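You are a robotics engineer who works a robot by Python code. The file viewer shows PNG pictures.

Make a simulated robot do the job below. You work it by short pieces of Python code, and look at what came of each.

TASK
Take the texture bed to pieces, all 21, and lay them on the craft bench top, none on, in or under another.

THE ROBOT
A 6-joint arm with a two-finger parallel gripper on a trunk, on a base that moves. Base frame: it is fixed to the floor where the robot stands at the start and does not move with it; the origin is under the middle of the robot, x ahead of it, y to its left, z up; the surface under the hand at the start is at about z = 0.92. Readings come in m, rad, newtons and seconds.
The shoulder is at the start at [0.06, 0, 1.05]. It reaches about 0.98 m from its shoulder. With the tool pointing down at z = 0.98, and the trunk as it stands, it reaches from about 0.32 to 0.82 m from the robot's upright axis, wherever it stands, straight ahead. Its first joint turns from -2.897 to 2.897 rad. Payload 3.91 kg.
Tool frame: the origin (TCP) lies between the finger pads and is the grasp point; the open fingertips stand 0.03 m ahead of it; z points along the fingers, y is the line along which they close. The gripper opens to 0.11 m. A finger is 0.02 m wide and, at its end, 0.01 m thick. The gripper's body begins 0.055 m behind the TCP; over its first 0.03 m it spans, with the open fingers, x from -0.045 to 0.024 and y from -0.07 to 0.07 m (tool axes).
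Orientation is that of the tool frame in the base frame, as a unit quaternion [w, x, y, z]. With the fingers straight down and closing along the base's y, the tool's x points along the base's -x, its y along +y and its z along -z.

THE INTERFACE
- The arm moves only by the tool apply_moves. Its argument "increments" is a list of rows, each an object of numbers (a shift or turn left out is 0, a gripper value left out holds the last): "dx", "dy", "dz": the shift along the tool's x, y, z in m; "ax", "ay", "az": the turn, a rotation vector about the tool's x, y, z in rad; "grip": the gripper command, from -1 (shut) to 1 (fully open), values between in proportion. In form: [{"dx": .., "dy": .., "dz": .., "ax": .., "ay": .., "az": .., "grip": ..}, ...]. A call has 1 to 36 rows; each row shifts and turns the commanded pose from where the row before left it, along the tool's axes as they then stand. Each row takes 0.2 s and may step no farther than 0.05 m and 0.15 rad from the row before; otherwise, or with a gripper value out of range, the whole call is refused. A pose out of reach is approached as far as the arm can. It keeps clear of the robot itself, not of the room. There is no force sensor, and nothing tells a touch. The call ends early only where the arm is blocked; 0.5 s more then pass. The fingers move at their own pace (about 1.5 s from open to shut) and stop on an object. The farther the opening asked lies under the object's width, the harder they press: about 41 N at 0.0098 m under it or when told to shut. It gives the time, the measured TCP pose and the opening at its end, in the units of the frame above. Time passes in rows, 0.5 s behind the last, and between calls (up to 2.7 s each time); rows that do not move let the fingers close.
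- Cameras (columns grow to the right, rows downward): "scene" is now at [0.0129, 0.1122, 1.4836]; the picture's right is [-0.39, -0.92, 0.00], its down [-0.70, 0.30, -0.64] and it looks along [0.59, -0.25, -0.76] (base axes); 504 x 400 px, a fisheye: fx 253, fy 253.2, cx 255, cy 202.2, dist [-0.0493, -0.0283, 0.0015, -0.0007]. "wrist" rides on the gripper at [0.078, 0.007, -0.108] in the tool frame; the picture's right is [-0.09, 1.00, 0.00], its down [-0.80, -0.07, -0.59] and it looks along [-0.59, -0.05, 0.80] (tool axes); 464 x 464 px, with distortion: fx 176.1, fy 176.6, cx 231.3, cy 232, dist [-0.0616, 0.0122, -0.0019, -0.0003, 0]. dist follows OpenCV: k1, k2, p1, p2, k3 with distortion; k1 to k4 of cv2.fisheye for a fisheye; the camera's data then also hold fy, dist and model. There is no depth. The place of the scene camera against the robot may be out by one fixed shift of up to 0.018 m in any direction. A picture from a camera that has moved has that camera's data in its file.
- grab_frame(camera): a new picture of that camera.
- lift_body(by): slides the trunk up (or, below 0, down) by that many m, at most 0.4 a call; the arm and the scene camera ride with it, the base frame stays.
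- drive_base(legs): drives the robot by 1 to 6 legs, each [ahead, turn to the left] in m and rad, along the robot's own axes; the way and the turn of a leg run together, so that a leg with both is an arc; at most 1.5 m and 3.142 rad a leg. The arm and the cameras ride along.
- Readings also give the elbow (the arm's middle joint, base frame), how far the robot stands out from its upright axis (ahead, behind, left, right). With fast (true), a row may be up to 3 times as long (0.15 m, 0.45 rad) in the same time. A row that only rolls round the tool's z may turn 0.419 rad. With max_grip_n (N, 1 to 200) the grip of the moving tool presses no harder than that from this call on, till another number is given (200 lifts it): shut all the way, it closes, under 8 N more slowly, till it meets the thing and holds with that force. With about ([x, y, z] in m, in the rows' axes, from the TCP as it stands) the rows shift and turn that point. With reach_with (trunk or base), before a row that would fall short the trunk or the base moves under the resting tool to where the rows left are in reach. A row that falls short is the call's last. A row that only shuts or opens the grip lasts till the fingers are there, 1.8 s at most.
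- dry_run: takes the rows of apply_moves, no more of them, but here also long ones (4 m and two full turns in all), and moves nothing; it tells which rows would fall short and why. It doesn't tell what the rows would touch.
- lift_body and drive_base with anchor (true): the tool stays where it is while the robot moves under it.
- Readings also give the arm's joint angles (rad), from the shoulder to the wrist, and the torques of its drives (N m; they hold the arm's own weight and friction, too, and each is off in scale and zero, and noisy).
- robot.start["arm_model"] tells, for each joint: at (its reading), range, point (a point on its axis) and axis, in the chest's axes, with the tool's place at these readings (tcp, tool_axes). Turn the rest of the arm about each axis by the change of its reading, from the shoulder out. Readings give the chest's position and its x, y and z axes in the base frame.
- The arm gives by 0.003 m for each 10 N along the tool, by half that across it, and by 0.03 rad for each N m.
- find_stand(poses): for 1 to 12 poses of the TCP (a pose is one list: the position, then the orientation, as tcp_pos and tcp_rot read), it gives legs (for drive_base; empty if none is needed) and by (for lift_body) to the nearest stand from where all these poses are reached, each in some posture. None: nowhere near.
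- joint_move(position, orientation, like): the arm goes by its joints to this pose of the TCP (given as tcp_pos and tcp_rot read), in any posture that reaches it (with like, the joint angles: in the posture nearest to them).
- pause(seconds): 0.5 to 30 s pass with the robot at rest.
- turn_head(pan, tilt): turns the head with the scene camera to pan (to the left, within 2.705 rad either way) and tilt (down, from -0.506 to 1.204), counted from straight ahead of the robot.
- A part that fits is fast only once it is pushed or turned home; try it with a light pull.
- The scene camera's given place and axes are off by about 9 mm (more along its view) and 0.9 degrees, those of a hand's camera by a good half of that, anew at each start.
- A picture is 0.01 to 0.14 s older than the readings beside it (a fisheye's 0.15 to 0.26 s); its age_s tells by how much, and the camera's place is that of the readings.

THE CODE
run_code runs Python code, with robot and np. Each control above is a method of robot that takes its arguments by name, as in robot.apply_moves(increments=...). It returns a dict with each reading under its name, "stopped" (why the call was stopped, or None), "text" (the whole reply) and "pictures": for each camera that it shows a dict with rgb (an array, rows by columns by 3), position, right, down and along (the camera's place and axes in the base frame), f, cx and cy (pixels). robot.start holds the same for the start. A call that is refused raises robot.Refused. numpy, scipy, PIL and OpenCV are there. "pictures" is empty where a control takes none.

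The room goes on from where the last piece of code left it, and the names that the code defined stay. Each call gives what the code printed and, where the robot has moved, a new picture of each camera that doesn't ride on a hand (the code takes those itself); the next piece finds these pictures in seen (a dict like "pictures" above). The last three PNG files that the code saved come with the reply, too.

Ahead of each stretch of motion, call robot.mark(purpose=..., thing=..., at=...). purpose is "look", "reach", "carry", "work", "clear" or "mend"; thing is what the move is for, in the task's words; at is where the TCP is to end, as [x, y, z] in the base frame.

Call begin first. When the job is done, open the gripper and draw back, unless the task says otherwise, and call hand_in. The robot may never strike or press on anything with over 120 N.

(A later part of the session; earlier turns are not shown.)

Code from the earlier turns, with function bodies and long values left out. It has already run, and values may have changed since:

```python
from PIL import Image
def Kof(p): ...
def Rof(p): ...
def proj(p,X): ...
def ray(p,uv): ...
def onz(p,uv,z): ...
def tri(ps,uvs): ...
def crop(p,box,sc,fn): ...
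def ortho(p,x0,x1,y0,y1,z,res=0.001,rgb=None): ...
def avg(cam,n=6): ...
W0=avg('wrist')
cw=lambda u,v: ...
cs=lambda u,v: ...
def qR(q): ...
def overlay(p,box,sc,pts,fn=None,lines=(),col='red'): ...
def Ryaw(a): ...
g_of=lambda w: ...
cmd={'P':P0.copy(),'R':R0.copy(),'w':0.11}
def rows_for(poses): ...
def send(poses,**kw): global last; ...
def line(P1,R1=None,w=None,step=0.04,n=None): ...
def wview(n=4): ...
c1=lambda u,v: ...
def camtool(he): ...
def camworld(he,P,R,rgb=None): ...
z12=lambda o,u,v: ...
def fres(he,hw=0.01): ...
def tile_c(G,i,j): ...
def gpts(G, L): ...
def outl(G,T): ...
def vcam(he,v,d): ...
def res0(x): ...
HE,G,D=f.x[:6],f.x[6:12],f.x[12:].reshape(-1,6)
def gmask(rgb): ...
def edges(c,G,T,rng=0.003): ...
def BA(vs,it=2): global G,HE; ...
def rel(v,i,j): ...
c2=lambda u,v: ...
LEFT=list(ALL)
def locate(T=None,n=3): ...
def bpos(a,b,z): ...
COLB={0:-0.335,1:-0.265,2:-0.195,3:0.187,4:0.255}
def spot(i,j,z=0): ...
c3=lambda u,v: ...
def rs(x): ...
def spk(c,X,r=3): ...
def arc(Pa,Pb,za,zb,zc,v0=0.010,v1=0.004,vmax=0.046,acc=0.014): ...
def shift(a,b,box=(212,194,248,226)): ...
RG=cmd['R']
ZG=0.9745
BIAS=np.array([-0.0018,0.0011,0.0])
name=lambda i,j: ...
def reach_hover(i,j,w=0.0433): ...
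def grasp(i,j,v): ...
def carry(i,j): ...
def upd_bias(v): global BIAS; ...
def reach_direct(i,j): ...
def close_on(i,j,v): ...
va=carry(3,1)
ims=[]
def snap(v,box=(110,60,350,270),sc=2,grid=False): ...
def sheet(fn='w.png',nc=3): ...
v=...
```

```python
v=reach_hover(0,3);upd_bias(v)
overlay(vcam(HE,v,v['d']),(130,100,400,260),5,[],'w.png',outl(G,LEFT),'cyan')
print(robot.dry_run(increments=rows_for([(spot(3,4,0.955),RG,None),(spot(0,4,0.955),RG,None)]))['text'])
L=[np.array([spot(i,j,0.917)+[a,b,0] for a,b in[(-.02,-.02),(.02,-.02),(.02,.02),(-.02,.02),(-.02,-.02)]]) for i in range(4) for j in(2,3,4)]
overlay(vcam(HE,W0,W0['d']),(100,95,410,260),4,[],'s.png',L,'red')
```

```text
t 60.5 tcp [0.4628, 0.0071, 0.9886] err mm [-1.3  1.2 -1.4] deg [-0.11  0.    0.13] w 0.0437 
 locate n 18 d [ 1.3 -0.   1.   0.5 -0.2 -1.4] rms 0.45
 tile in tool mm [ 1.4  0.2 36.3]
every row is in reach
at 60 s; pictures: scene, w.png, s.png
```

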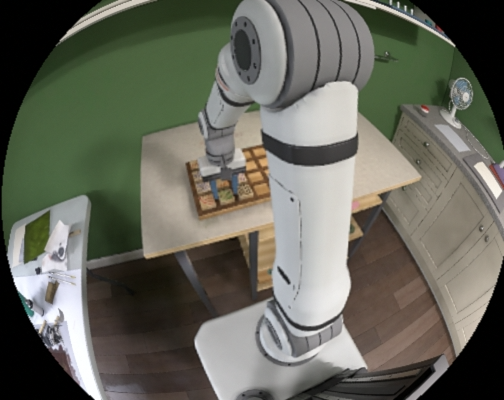

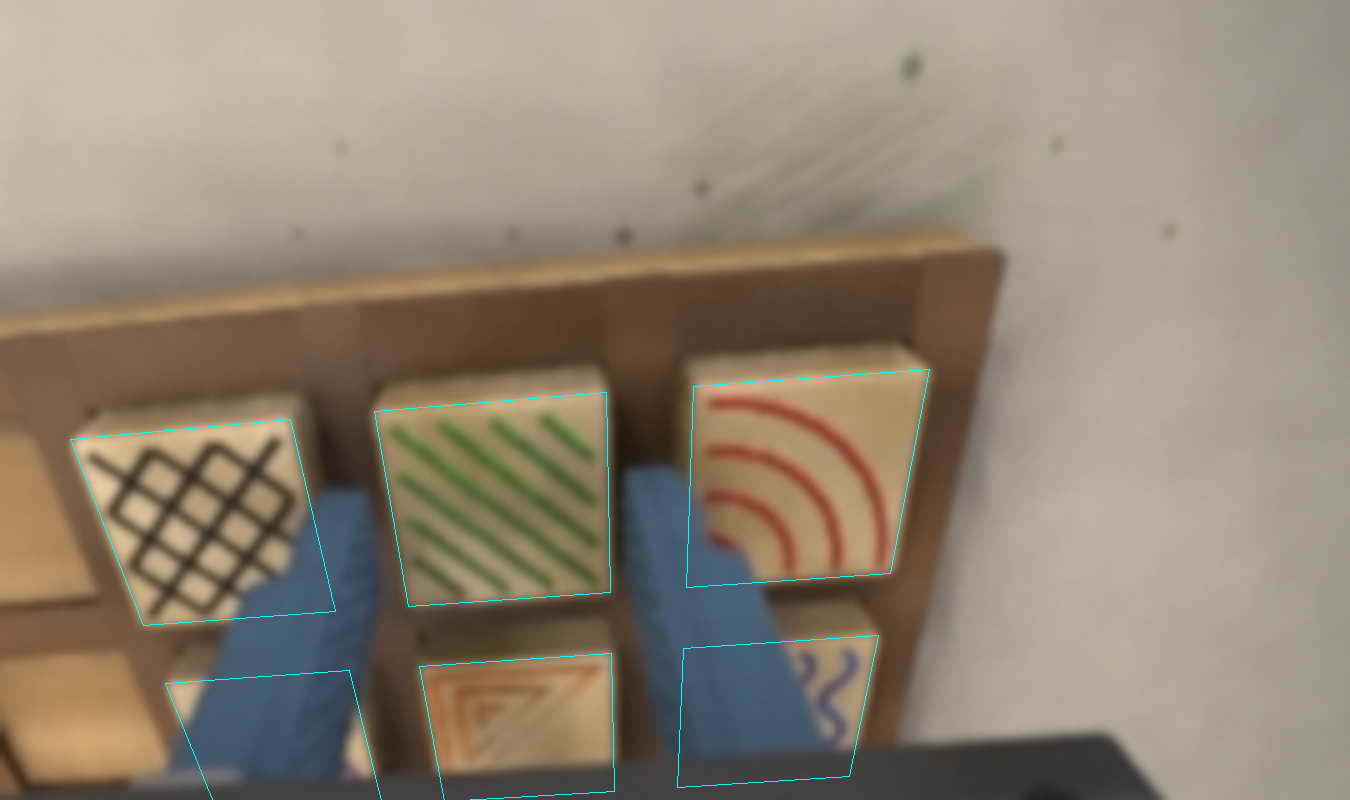

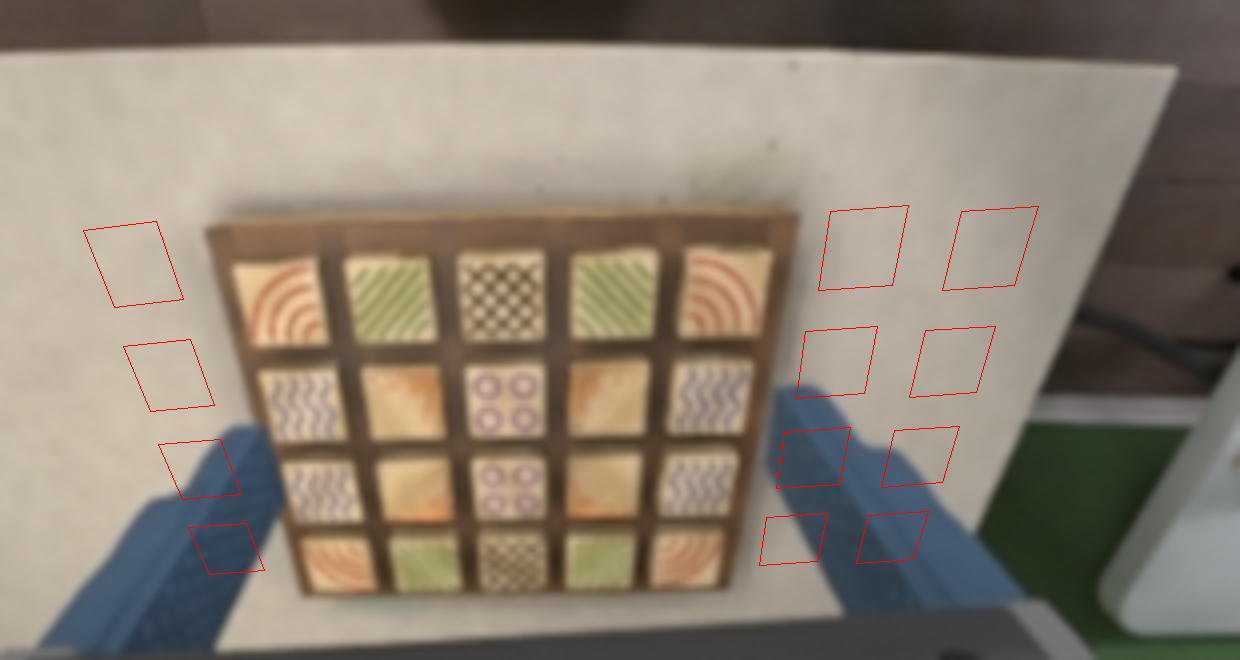

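```python
COLB[3]=0.191;COLB[4]=0.258
try:
    grasp(0,3,v);snap(carry(0,3))
    for i in(1,2,3):
        v=reach_hover(i,3);upd_bias(v);snap(v,grid=True)
        e=rel(v,i,3);assert v['n']>=14 and abs(e[1])<0.003 and abs(e[0])<0.004 and e[2]>0.032,e
        grasp(i,3,v);snap(carry(i,3))
finally: sheet(nc=4)
```

```text
t 62.0 tcp [0.463, 0.0061, 0.9762] err mm [ 0.2 -0.2  1.7] deg [-0.   -0.11  0.13] w 0.0389 
t 64.1 tcp [0.4585, 0.1453, 0.9551] err mm [-1.4  0.8  0.8] deg [0.   0.   0.13] w 0.0389 
t 64.9 tcp [0.4585, 0.1452, 0.9549] err mm [-1.4  0.7  0.6] deg [-0.   -0.11  0.13] w 0.0497 
 settle px [0.19 0.23]
t 67.2 tcp [0.5171, 0.0035, 0.9907] err mm [0.1 0.9 0.7] deg [ 0.11 -0.12  0.13] w 0.0435 
 locate n 29 d [ 0.3  0.2 -0.3 -0.4 -0.2 -1.7] rms 0.39
 tile in tool mm [ 1.2  0.1 37. ]
t 68.6 tcp [0.5155, 0.0043, 0.9765] err mm [-0.4  1.6  2. ] deg [ 0.11 -0.23  0.01] w 0.0386 
t 70.8 tcp [0.5212, 0.1406, 0.9565] err mm [-0.1  0.   2.2] deg [ 0.11 -0.23  0.01] w 0.0386 
t 71.6 tcp [0.5206, 0.1415, 0.9525] err mm [-0.7  0.9 -1.8] deg [ 0.11 -0.23  0.01] w 0.0502 
 settle px [-0.1  0.8]
t 73.8 tcp [0.57, 0.0024, 0.9885] err mm [-0.1  3.2 -1.5] deg [ 0.11 -0.23  0.01] w 0.0428 
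 locate n 28 d [ 0.5 -2.1  0.9 -1.3  0.3  0.5] rms 0.55
 tile in tool mm [ 0.7  0.  36.1]
t 75.2 tcp [0.5701, 0.0003, 0.9758] err mm [0.7 1.  1.3] deg [ 0.1  -0.35  0.01] w 0.0387 
t 77.3 tcp [0.5833, 0.1373, 0.9555] err mm [0.5 0.7 1.2] deg [0.12 0.11 0.13] w 0.0387 
t 78.1 tcp [0.5834, 0.1374, 0.9552] err mm [0.6 0.8 0.9] deg [0.   0.11 0.13] w 0.0497 
 settle px [-0.16 -0.22]
t 80.2 tcp [0.6233, -0.0051, 0.9901] err mm [-0.1 -0.9  0.1] deg [0.12 0.11 0.13] w 0.0439 
 locate n 21 d [ 0.2 -1.2  0.6 -0.2 -0.1 -0.4] rms 0.37
 tile in tool mm [ 0.1  3.1 37.4]
Traceback (most recent call last):
  File "code24", line 6, in <module>
    e=rel(v,i,3);assert v['n']>=14 and abs(e[1])<0.003 and abs(e[0])<0.004 and e[2]>0.032,e
                        ^^^^^^^^^^^^^^^^^^^^^^^^^^^^^^^^^^^^^^^^^^^^^^^^^^^^^^^^^^^^^^^^^
AssertionError: [0.00011117 0.00310603 0.03737768]
at 80 s; pictures: scene, w.png
```

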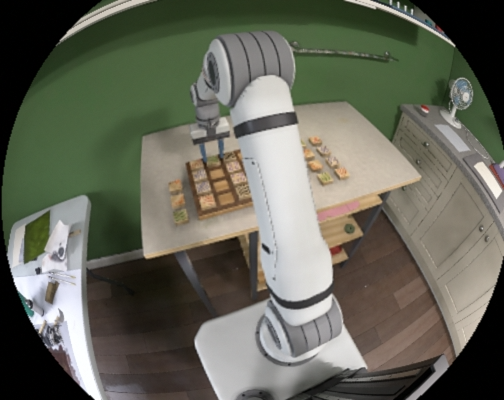

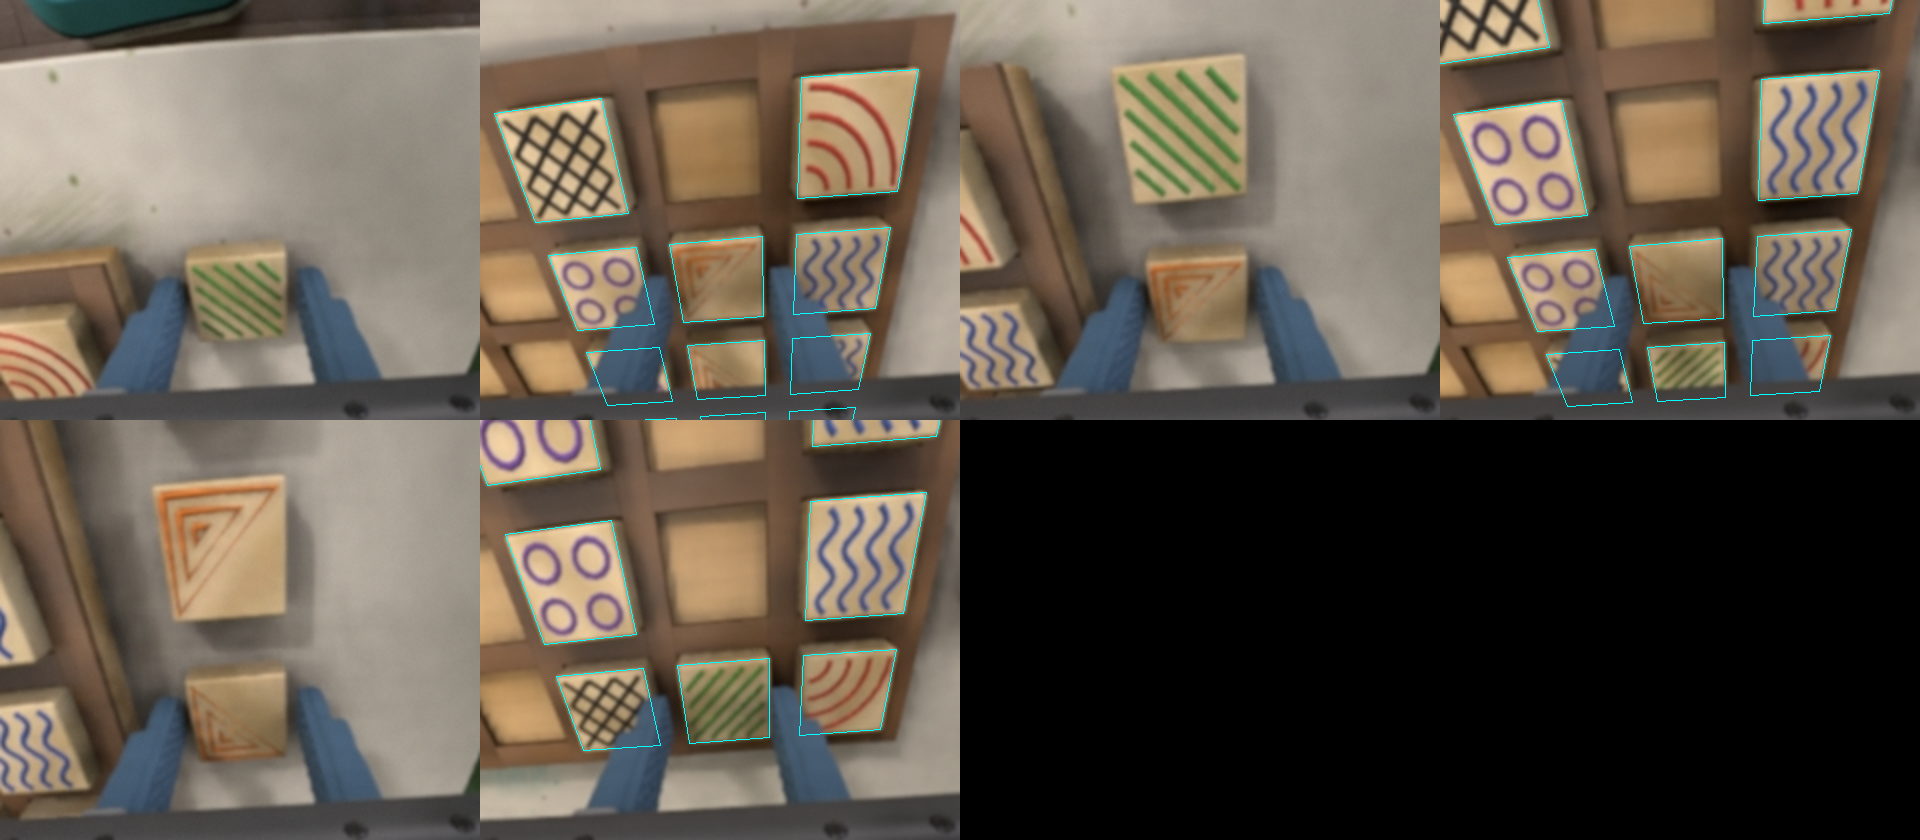

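```python
d=v['Rv']@np.r_[0,0.0024,0]
r=send([(np.r_[cmd['P'][:2]+d[:2],0.987],RG,None)])
v=locate();e=rel(v,3,3);print(e);snap(v,grid=True)
def grasp_low(i,j,v):
    e=rel(v,i,j);d=v['Rv']@np.r_[e[:2],0];P=cmd['P']+np.r_[d[:2],0]*0.7
    r=send([(np.r_[P[:2],z],RG,None) for z in(0.982,ZG)]+[(np.r_[P[:2],ZG],RG,0.030)])
    assert not r['stopped'] and 0.037<r['grip_width']<0.042 and r['tcp_pos'][2]<ZG+0.003,r['text']
    LEFT.remove((i,j))
try:
    assert abs(e[1])<0.0013
    grasp_low(3,3,v);snap(carry(3,3))
    BIAS=np.array([-0.0003,0.0003,0])
    v=reach_direct(3,4);snap(v,grid=True)
finally: sheet()
```

```text
t 80.7 tcp [0.6235, -0.0009, 0.9871] err mm [-0.1  0.9  0.1] deg [0.   0.11 0.13] w 0.0439 
 locate n 19 d [-0.2 -2.2  1.  -0.7 -0.1 -1.3] rms 0.63
[-2.46807814e-04  2.05039128e-05  3.48055366e-02]
t 82.2 tcp [0.6222, -0.0019, 0.974] err mm [-1.5 -0.1 -0.5] deg [0.   0.11 0.13] w 0.0386 
t 84.2 tcp [0.6446, 0.1347, 0.9554] err mm [-0.1  1.3  1.1] deg [0.   0.11 0.13] w 0.0386 
t 85.0 tcp [0.6443, 0.1336, 0.9532] err mm [-0.4  0.2 -1.1] deg [0.   0.11 0.13] w 0.0499 
 settle px [0.13 0.09]
t 86.9 tcp [0.6263, 0.051, 0.9753] err mm [-1.   0.8  0.8] deg [0.   0.11 0.13] w 0.0499 
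 locate n 14 d [-0.6 -0.4  1.2 -0.4 -0.1 -1.6] rms 0.58
 tile in tool mm [-1.3  0.  23.1]
at 87 s; pictures: scene, w.png
```

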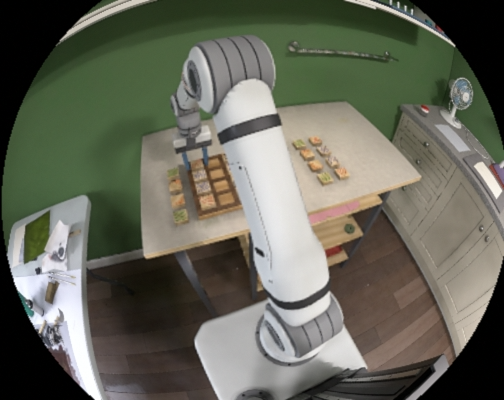

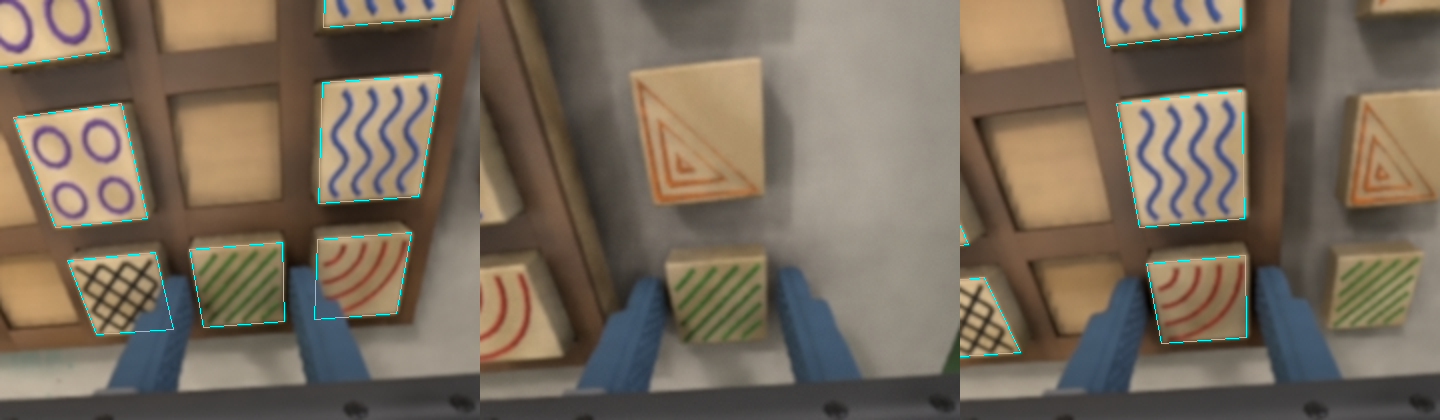

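```python
try:
    close_on(3,4,v);snap(carry(3,4))
    for i in(2,1,0):
        v=reach_direct(i,4);snap(v,grid=True);assert v['n']>=6;close_on(i,4,v);snap(carry(i,4))
finally: sheet(nc=4)
```

```text
t 87.4 tcp [0.6264, 0.0513, 0.9753] err mm [-0.9  1.1  0.8] deg [0.   0.11 0.13] w 0.039 
t 89.5 tcp [0.6485, 0.2006, 0.9552] err mm [-1.6  0.8  0.9] deg [0.   0.11 0.13] w 0.039 
t 90.1 tcp [0.6495, 0.2006, 0.9535] err mm [-0.6  0.8 -0.8] deg [0.   0.11 0.01] w 0.0498 
 settle px [-0.07  0.74]
t 92.1 tcp [0.5738, 0.0549, 0.9751] err mm [-0.6  1.3  0.6] deg [0.   0.11 0.01] w 0.0498 
 locate n 20 d [ 0.4 -1.1  0.6 -1.5 -0.7  0.6] rms 0.7
 tile in tool mm [ 0.8  0.1 22.3]
t 92.9 tcp [0.5739, 0.0549, 0.9751] err mm [-0.5  1.3  0.6] deg [0.   0.11 0.01] w 0.0391 
t 95.0 tcp [0.5875, 0.2044, 0.9548] err mm [-0.3  0.5  0.5] deg [0.   0.11 0.01] w 0.0391 
t 95.7 tcp [0.5877, 0.2044, 0.9544] err mm [-0.1  0.5  0.1] deg [0.   0.11 0.01] w 0.0495 
 settle px [-0.09  0.13]
t 97.9 tcp [0.5191, 0.0573, 0.9754] err mm [-1.3  0.1  0.9] deg [0.   0.11 0.01] w 0.0495 
 locate n 26 d [ 1.1  0.2  0.3 -0.9 -0.2  0.1] rms 0.52
 tile in tool mm [ 0.4 -0.1 22.4]
t 98.6 tcp [0.5193, 0.0574, 0.9755] err mm [-1.1  0.2  1. ] deg [0.   0.11 0.01] w 0.0389 
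t 100.7 tcp [0.5251, 0.2092, 0.9557] err mm [-0.7  1.4  1.4] deg [0.   0.11 0.01] w 0.0389 
t 101.4 tcp [0.5252, 0.2093, 0.9553] err mm [-0.6  1.5  1. ] deg [-0.11  0.    0.13] w 0.0495 
 settle px [ 0.01 -0.04]
t 103.5 tcp [0.4655, 0.0608, 0.9758] err mm [-1.1  0.2  1.3] deg [-0.   -0.11  0.13] w 0.0497 
 locate n 14 d [ 0.8  0.3 -0.   0.2  0.2 -0.8] rms 0.41
 tile in tool mm [ 0.1 -0.2 22.4]
t 104.3 tcp [0.4652, 0.0607, 0.9758] err mm [-1.4  0.1  1.3] deg [-0.   -0.11  0.13] w 0.0388 
t 106.3 tcp [0.463, 0.2122, 0.9558] err mm [-0.9  0.4  1.5] deg [-0.   -0.11  0.13] w 0.0388 
t 107.1 tcp [0.4631, 0.2129, 0.9532] err mm [-0.8  1.1 -1.1] deg [-0.   -0.11  0.13] w 0.0496 
 settle px [-0.12  0.79]
at 107 s; pictures: scene, w.png
```

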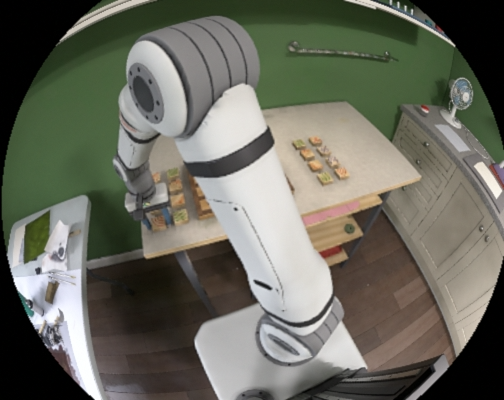

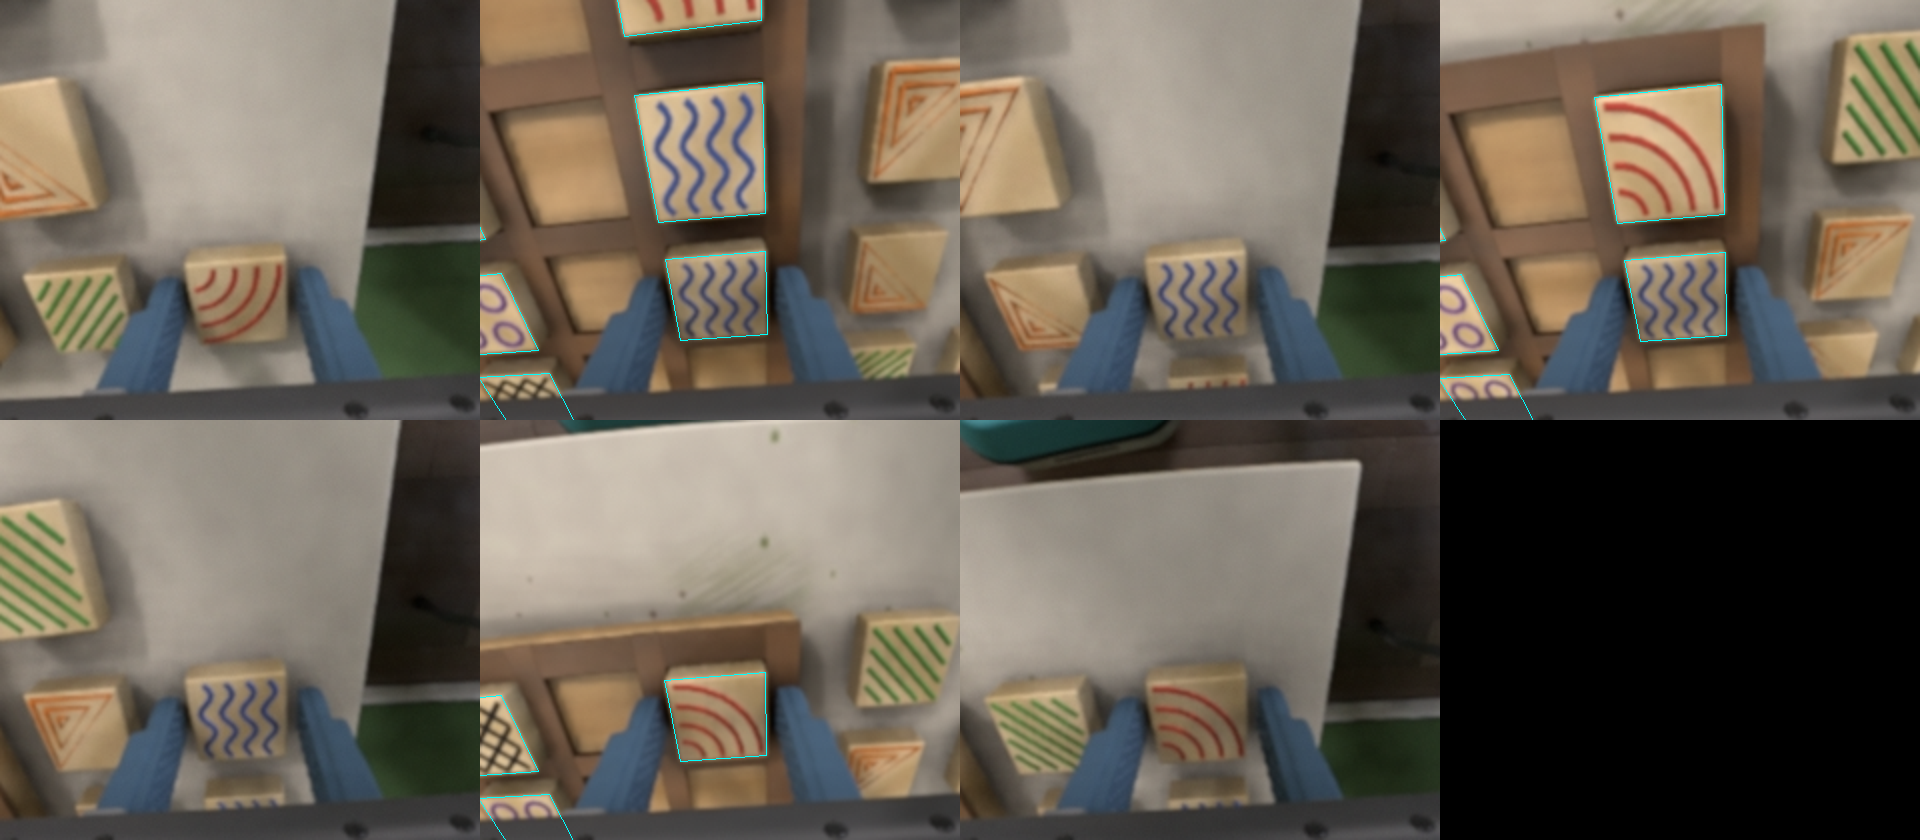

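```python
try:
    for i in(3,2,1,0):
        v=reach_direct(i,2);snap(v,grid=True);assert v['n']>=6;close_on(i,2,v);snap(carry(i,2))
finally: sheet(nc=4)
print(LEFT)
```

```text
t 109.8 tcp [0.6208, -0.0568, 0.9743] err mm [ 0.4  0.3 -0.2] deg [-0.   -0.11  0.13] w 0.0496 
 locate n 8 d [-0.6 -1.2  1.8 -0.1  0.1  0. ] rms 0.72
 tile in tool mm [ 0.2  1.3 22.8]
t 110.5 tcp [0.6203, -0.0558, 0.9758] err mm [-0.2 -0.   1.3] deg [-0.   -0.11  0.13] w 0.0388 
t 112.9 tcp [0.6193, -0.253, 0.9552] err mm [-0.8 -1.1  0.9] deg [-0.12 -0.11  0.13] w 0.0388 
t 113.5 tcp [0.6197, -0.2525, 0.954] err mm [-0.4 -0.6 -0.3] deg [-0.12 -0.11  0.13] w 0.0496 
 settle px [0.01 0.85]
t 116.0 tcp [0.5664, -0.0529, 0.9743] err mm [-0.3  0.  -0.2] deg [-0.12 -0.11  0.13] w 0.0496 
 locate n 10 d [-0.7 -0.   1.1 -0.  -0.  -0. ] rms 0.42
 tile in tool mm [-0.8 -0.2 22.1]
t 116.7 tcp [0.5667, -0.0528, 0.9739] err mm [-0.   0.1 -0.6] deg [-0.   -0.11  0.13] w 0.0387 
t 119.0 tcp [0.5596, -0.2475, 0.955] err mm [1.  0.5 0.7] deg [-0.12 -0.11  0.13] w 0.0387 
t 119.8 tcp [0.558, -0.2469, 0.9535] err mm [-0.6  1.1 -0.8] deg [-0.11  0.    0.13] w 0.0496 
 settle px [-0.01  0.73]
t 122.2 tcp [0.5128, -0.0503, 0.9741] err mm [-0.7 -0.7 -0.4] deg [-0.   -0.11  0.13] w 0.0495 
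 locate n 12 d [-0.6 -0.3  1.  -0.1 -0.1 -0. ] rms 0.36
 tile in tool mm [-0.6  0.9 21.8]
t 123.2 tcp [0.5129, -0.0497, 0.9747] err mm [-0.7 -1.   0.2] deg [0.   0.   0.13] w 0.0389 
t 125.5 tcp [0.4961, -0.2431, 0.9548] err mm [-1.   0.7  0.5] deg [-0.01 -0.23  0.13] w 0.0389 
t 126.4 tcp [0.4972, -0.2436, 0.9526] err mm [ 0.1  0.2 -1.7] deg [-0.12 -0.11  0.13] w 0.0498 
 settle px [-0.07  1.53]
t 128.6 tcp [0.4605, -0.0442, 0.9737] err mm [ 0.2  1.5 -0.8] deg [-0.01 -0.23  0.13] w 0.05 
 locate n 6 d [ 0.8 -0.2  0.6 -0.  -0.1  0.1] rms 0.36
 tile in tool mm [ 2. -2. 21.]
t 129.2 tcp [0.4614, -0.0461, 0.9761] err mm [1.2 1.6 1.6] deg [-0.01 -0.23  0.13] w 0.0389 
t 131.5 tcp [0.4332, -0.2404, 0.9554] err mm [-1.1 -0.2  1.1] deg [-0.01 -0.23  0.13] w 0.0391 
t 132.1 tcp [0.4334, -0.2406, 0.9544] err mm [-0.9 -0.4  0.1] deg [-0.01 -0.23  0.13] w 0.0497 
 settle px [0.17 0.67]
[]
at 132 s; pictures: scene, w.png
```

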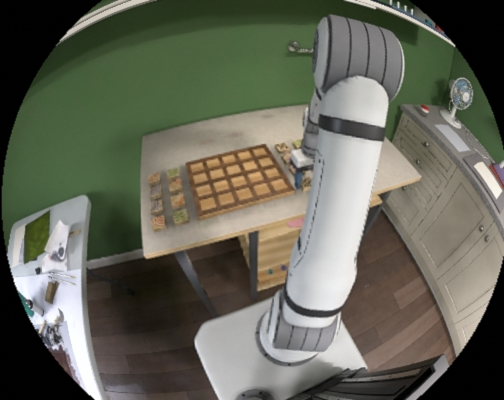

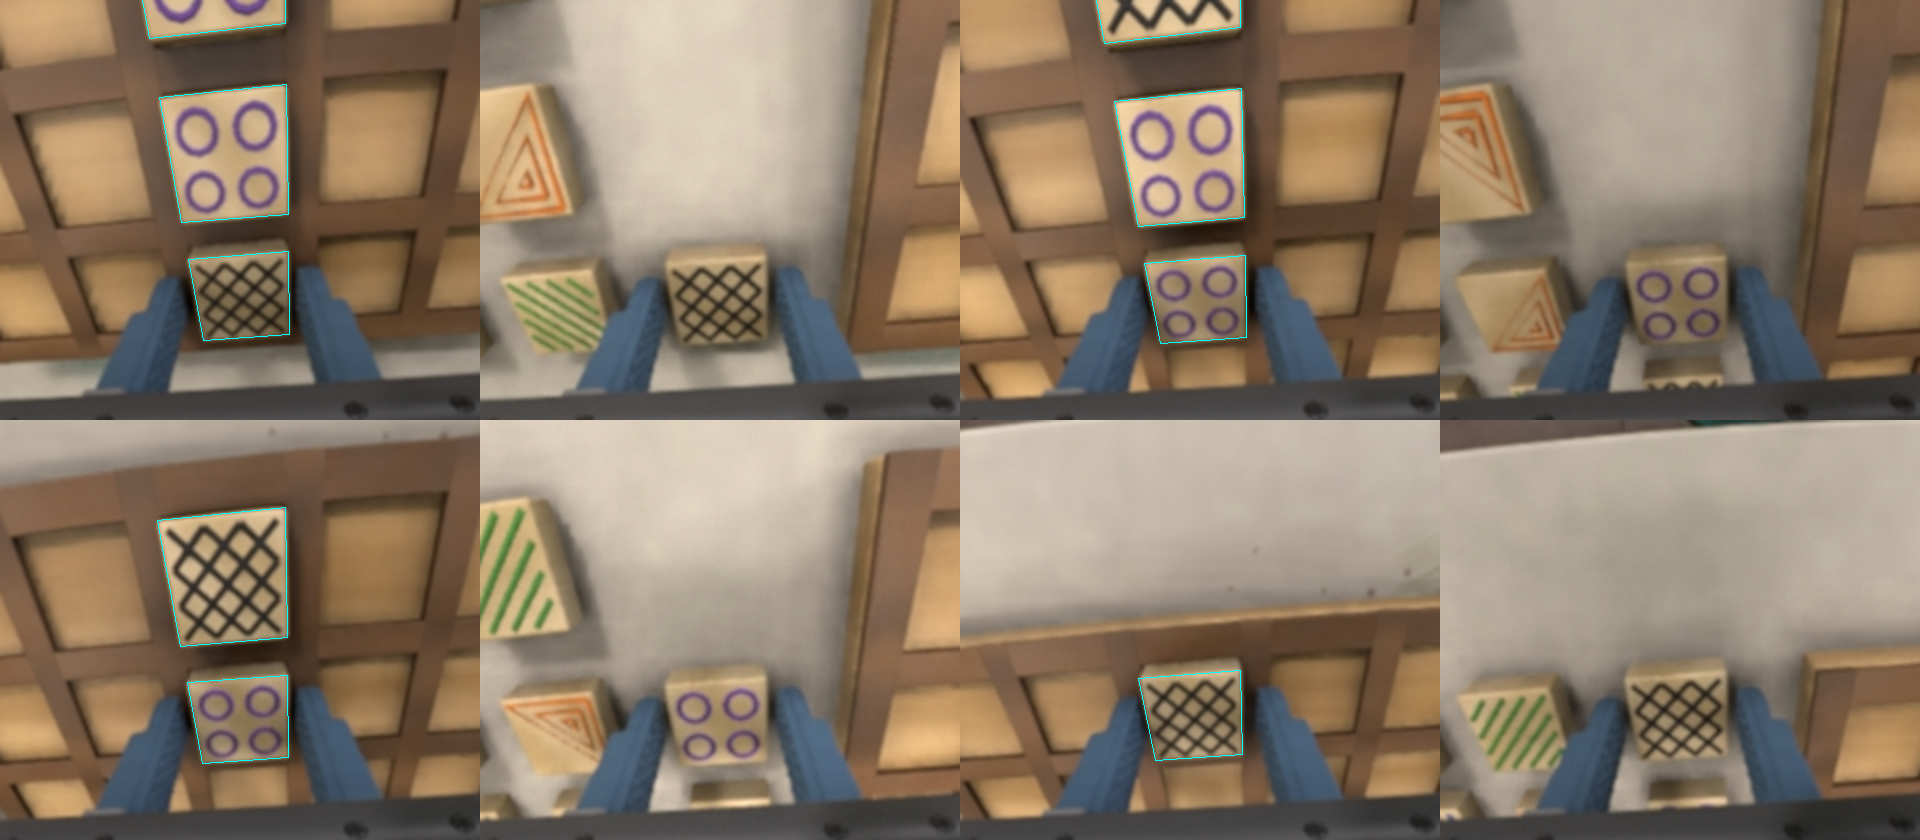

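```python
Pa=cmd['P'].copy();Pe=np.array([0.43,-0.12,1.19])
robot.mark(purpose='clear',thing='texture bed pieces',at=Pe.tolist())
zs=[0.968,0.995,1.03,1.068,1.105,1.138,1.165,1.183,1.19];fr=[0,0,0.06,0.22,0.44,0.66,0.85,0.96,1]
r=send([(np.r_[Pa[:2]+f_*(Pe[:2]-Pa[:2]),z],RG,(0.11 if z>1.0 else None)) for z,f_ in zip(zs,fr)])
v=wview();v['d']=np.zeros(6);c=vcam(HE,v,v['d'])
Image.fromarray(ortho(c,0.33,0.72,-0.47,0.30,0.934,0.0005)).save('w.png')
S=avg('scene',4);crop(S,(130,110,380,270),5,'s.png');print(r['text'])
```

```text
t 134.3 tcp [0.4304, -0.12, 1.1907] err mm [0.4 0.  0.7] deg [-0.24 -0.22  0.13] w 0.1097 
clock: 134.3
tcp_pos: [0.4304, -0.12, 1.1907]
tcp_rot: [0.002, 0.031, 1.0, -0.002]
grip_width: 0.1097
joint angles: [0.309, -0.042, 0.0, 1.868, -0.002, 1.312, -0.246]
joint torques: [0.23, -12.12, -0.15, -9.13, 0.15, -0.16, -0.09]
elbow: [0.0816, -0.0066, 1.4513]
joints allow a turn about the tool's z of: [3.142, -2.618]
trunk travel left (down, up): [-0.475, 0.135]
robot x, y, heading: [-0.0021, 0.0003, -0.0]
stands out: [0.479, 0.26, 0.263, 0.263]
chest position: [0.001, -0.0002, 1.0498]
chest axes: [[1.0, 0.0, -0.0001], [0.0, 1.0, 0.0], [0.0001, 0.0, 1.0]]
head pan, tilt: [-0.401, 0.871]
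at 134 s; pictures: scene, w.png, s.png
```

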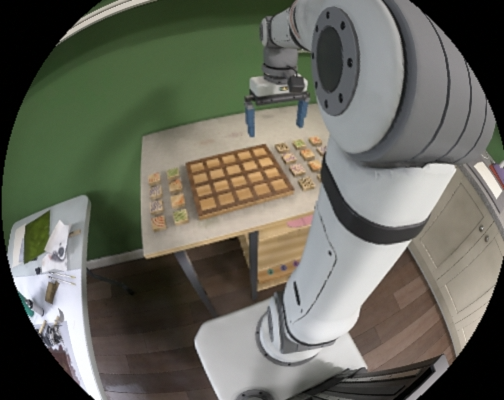

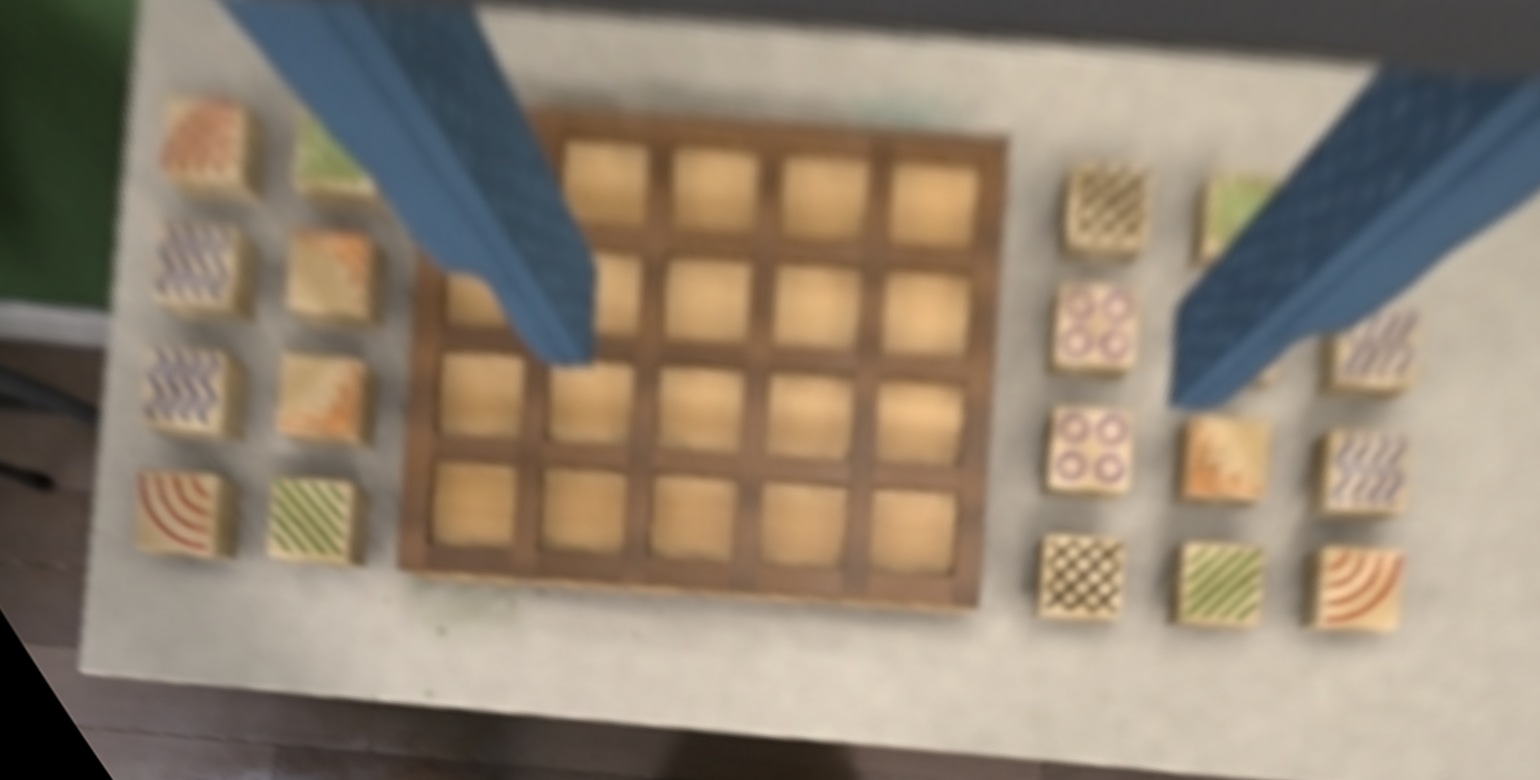

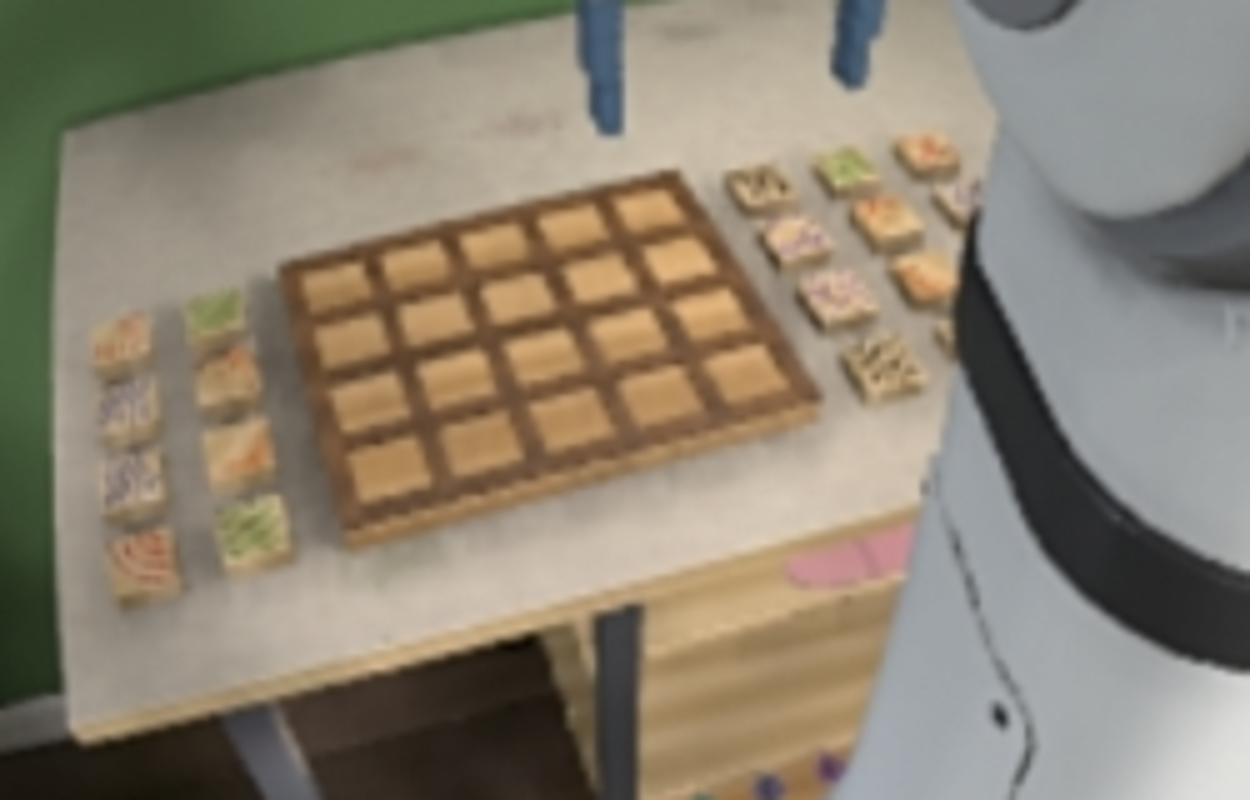

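Request:
hand_in()

```text
Handed in.
```

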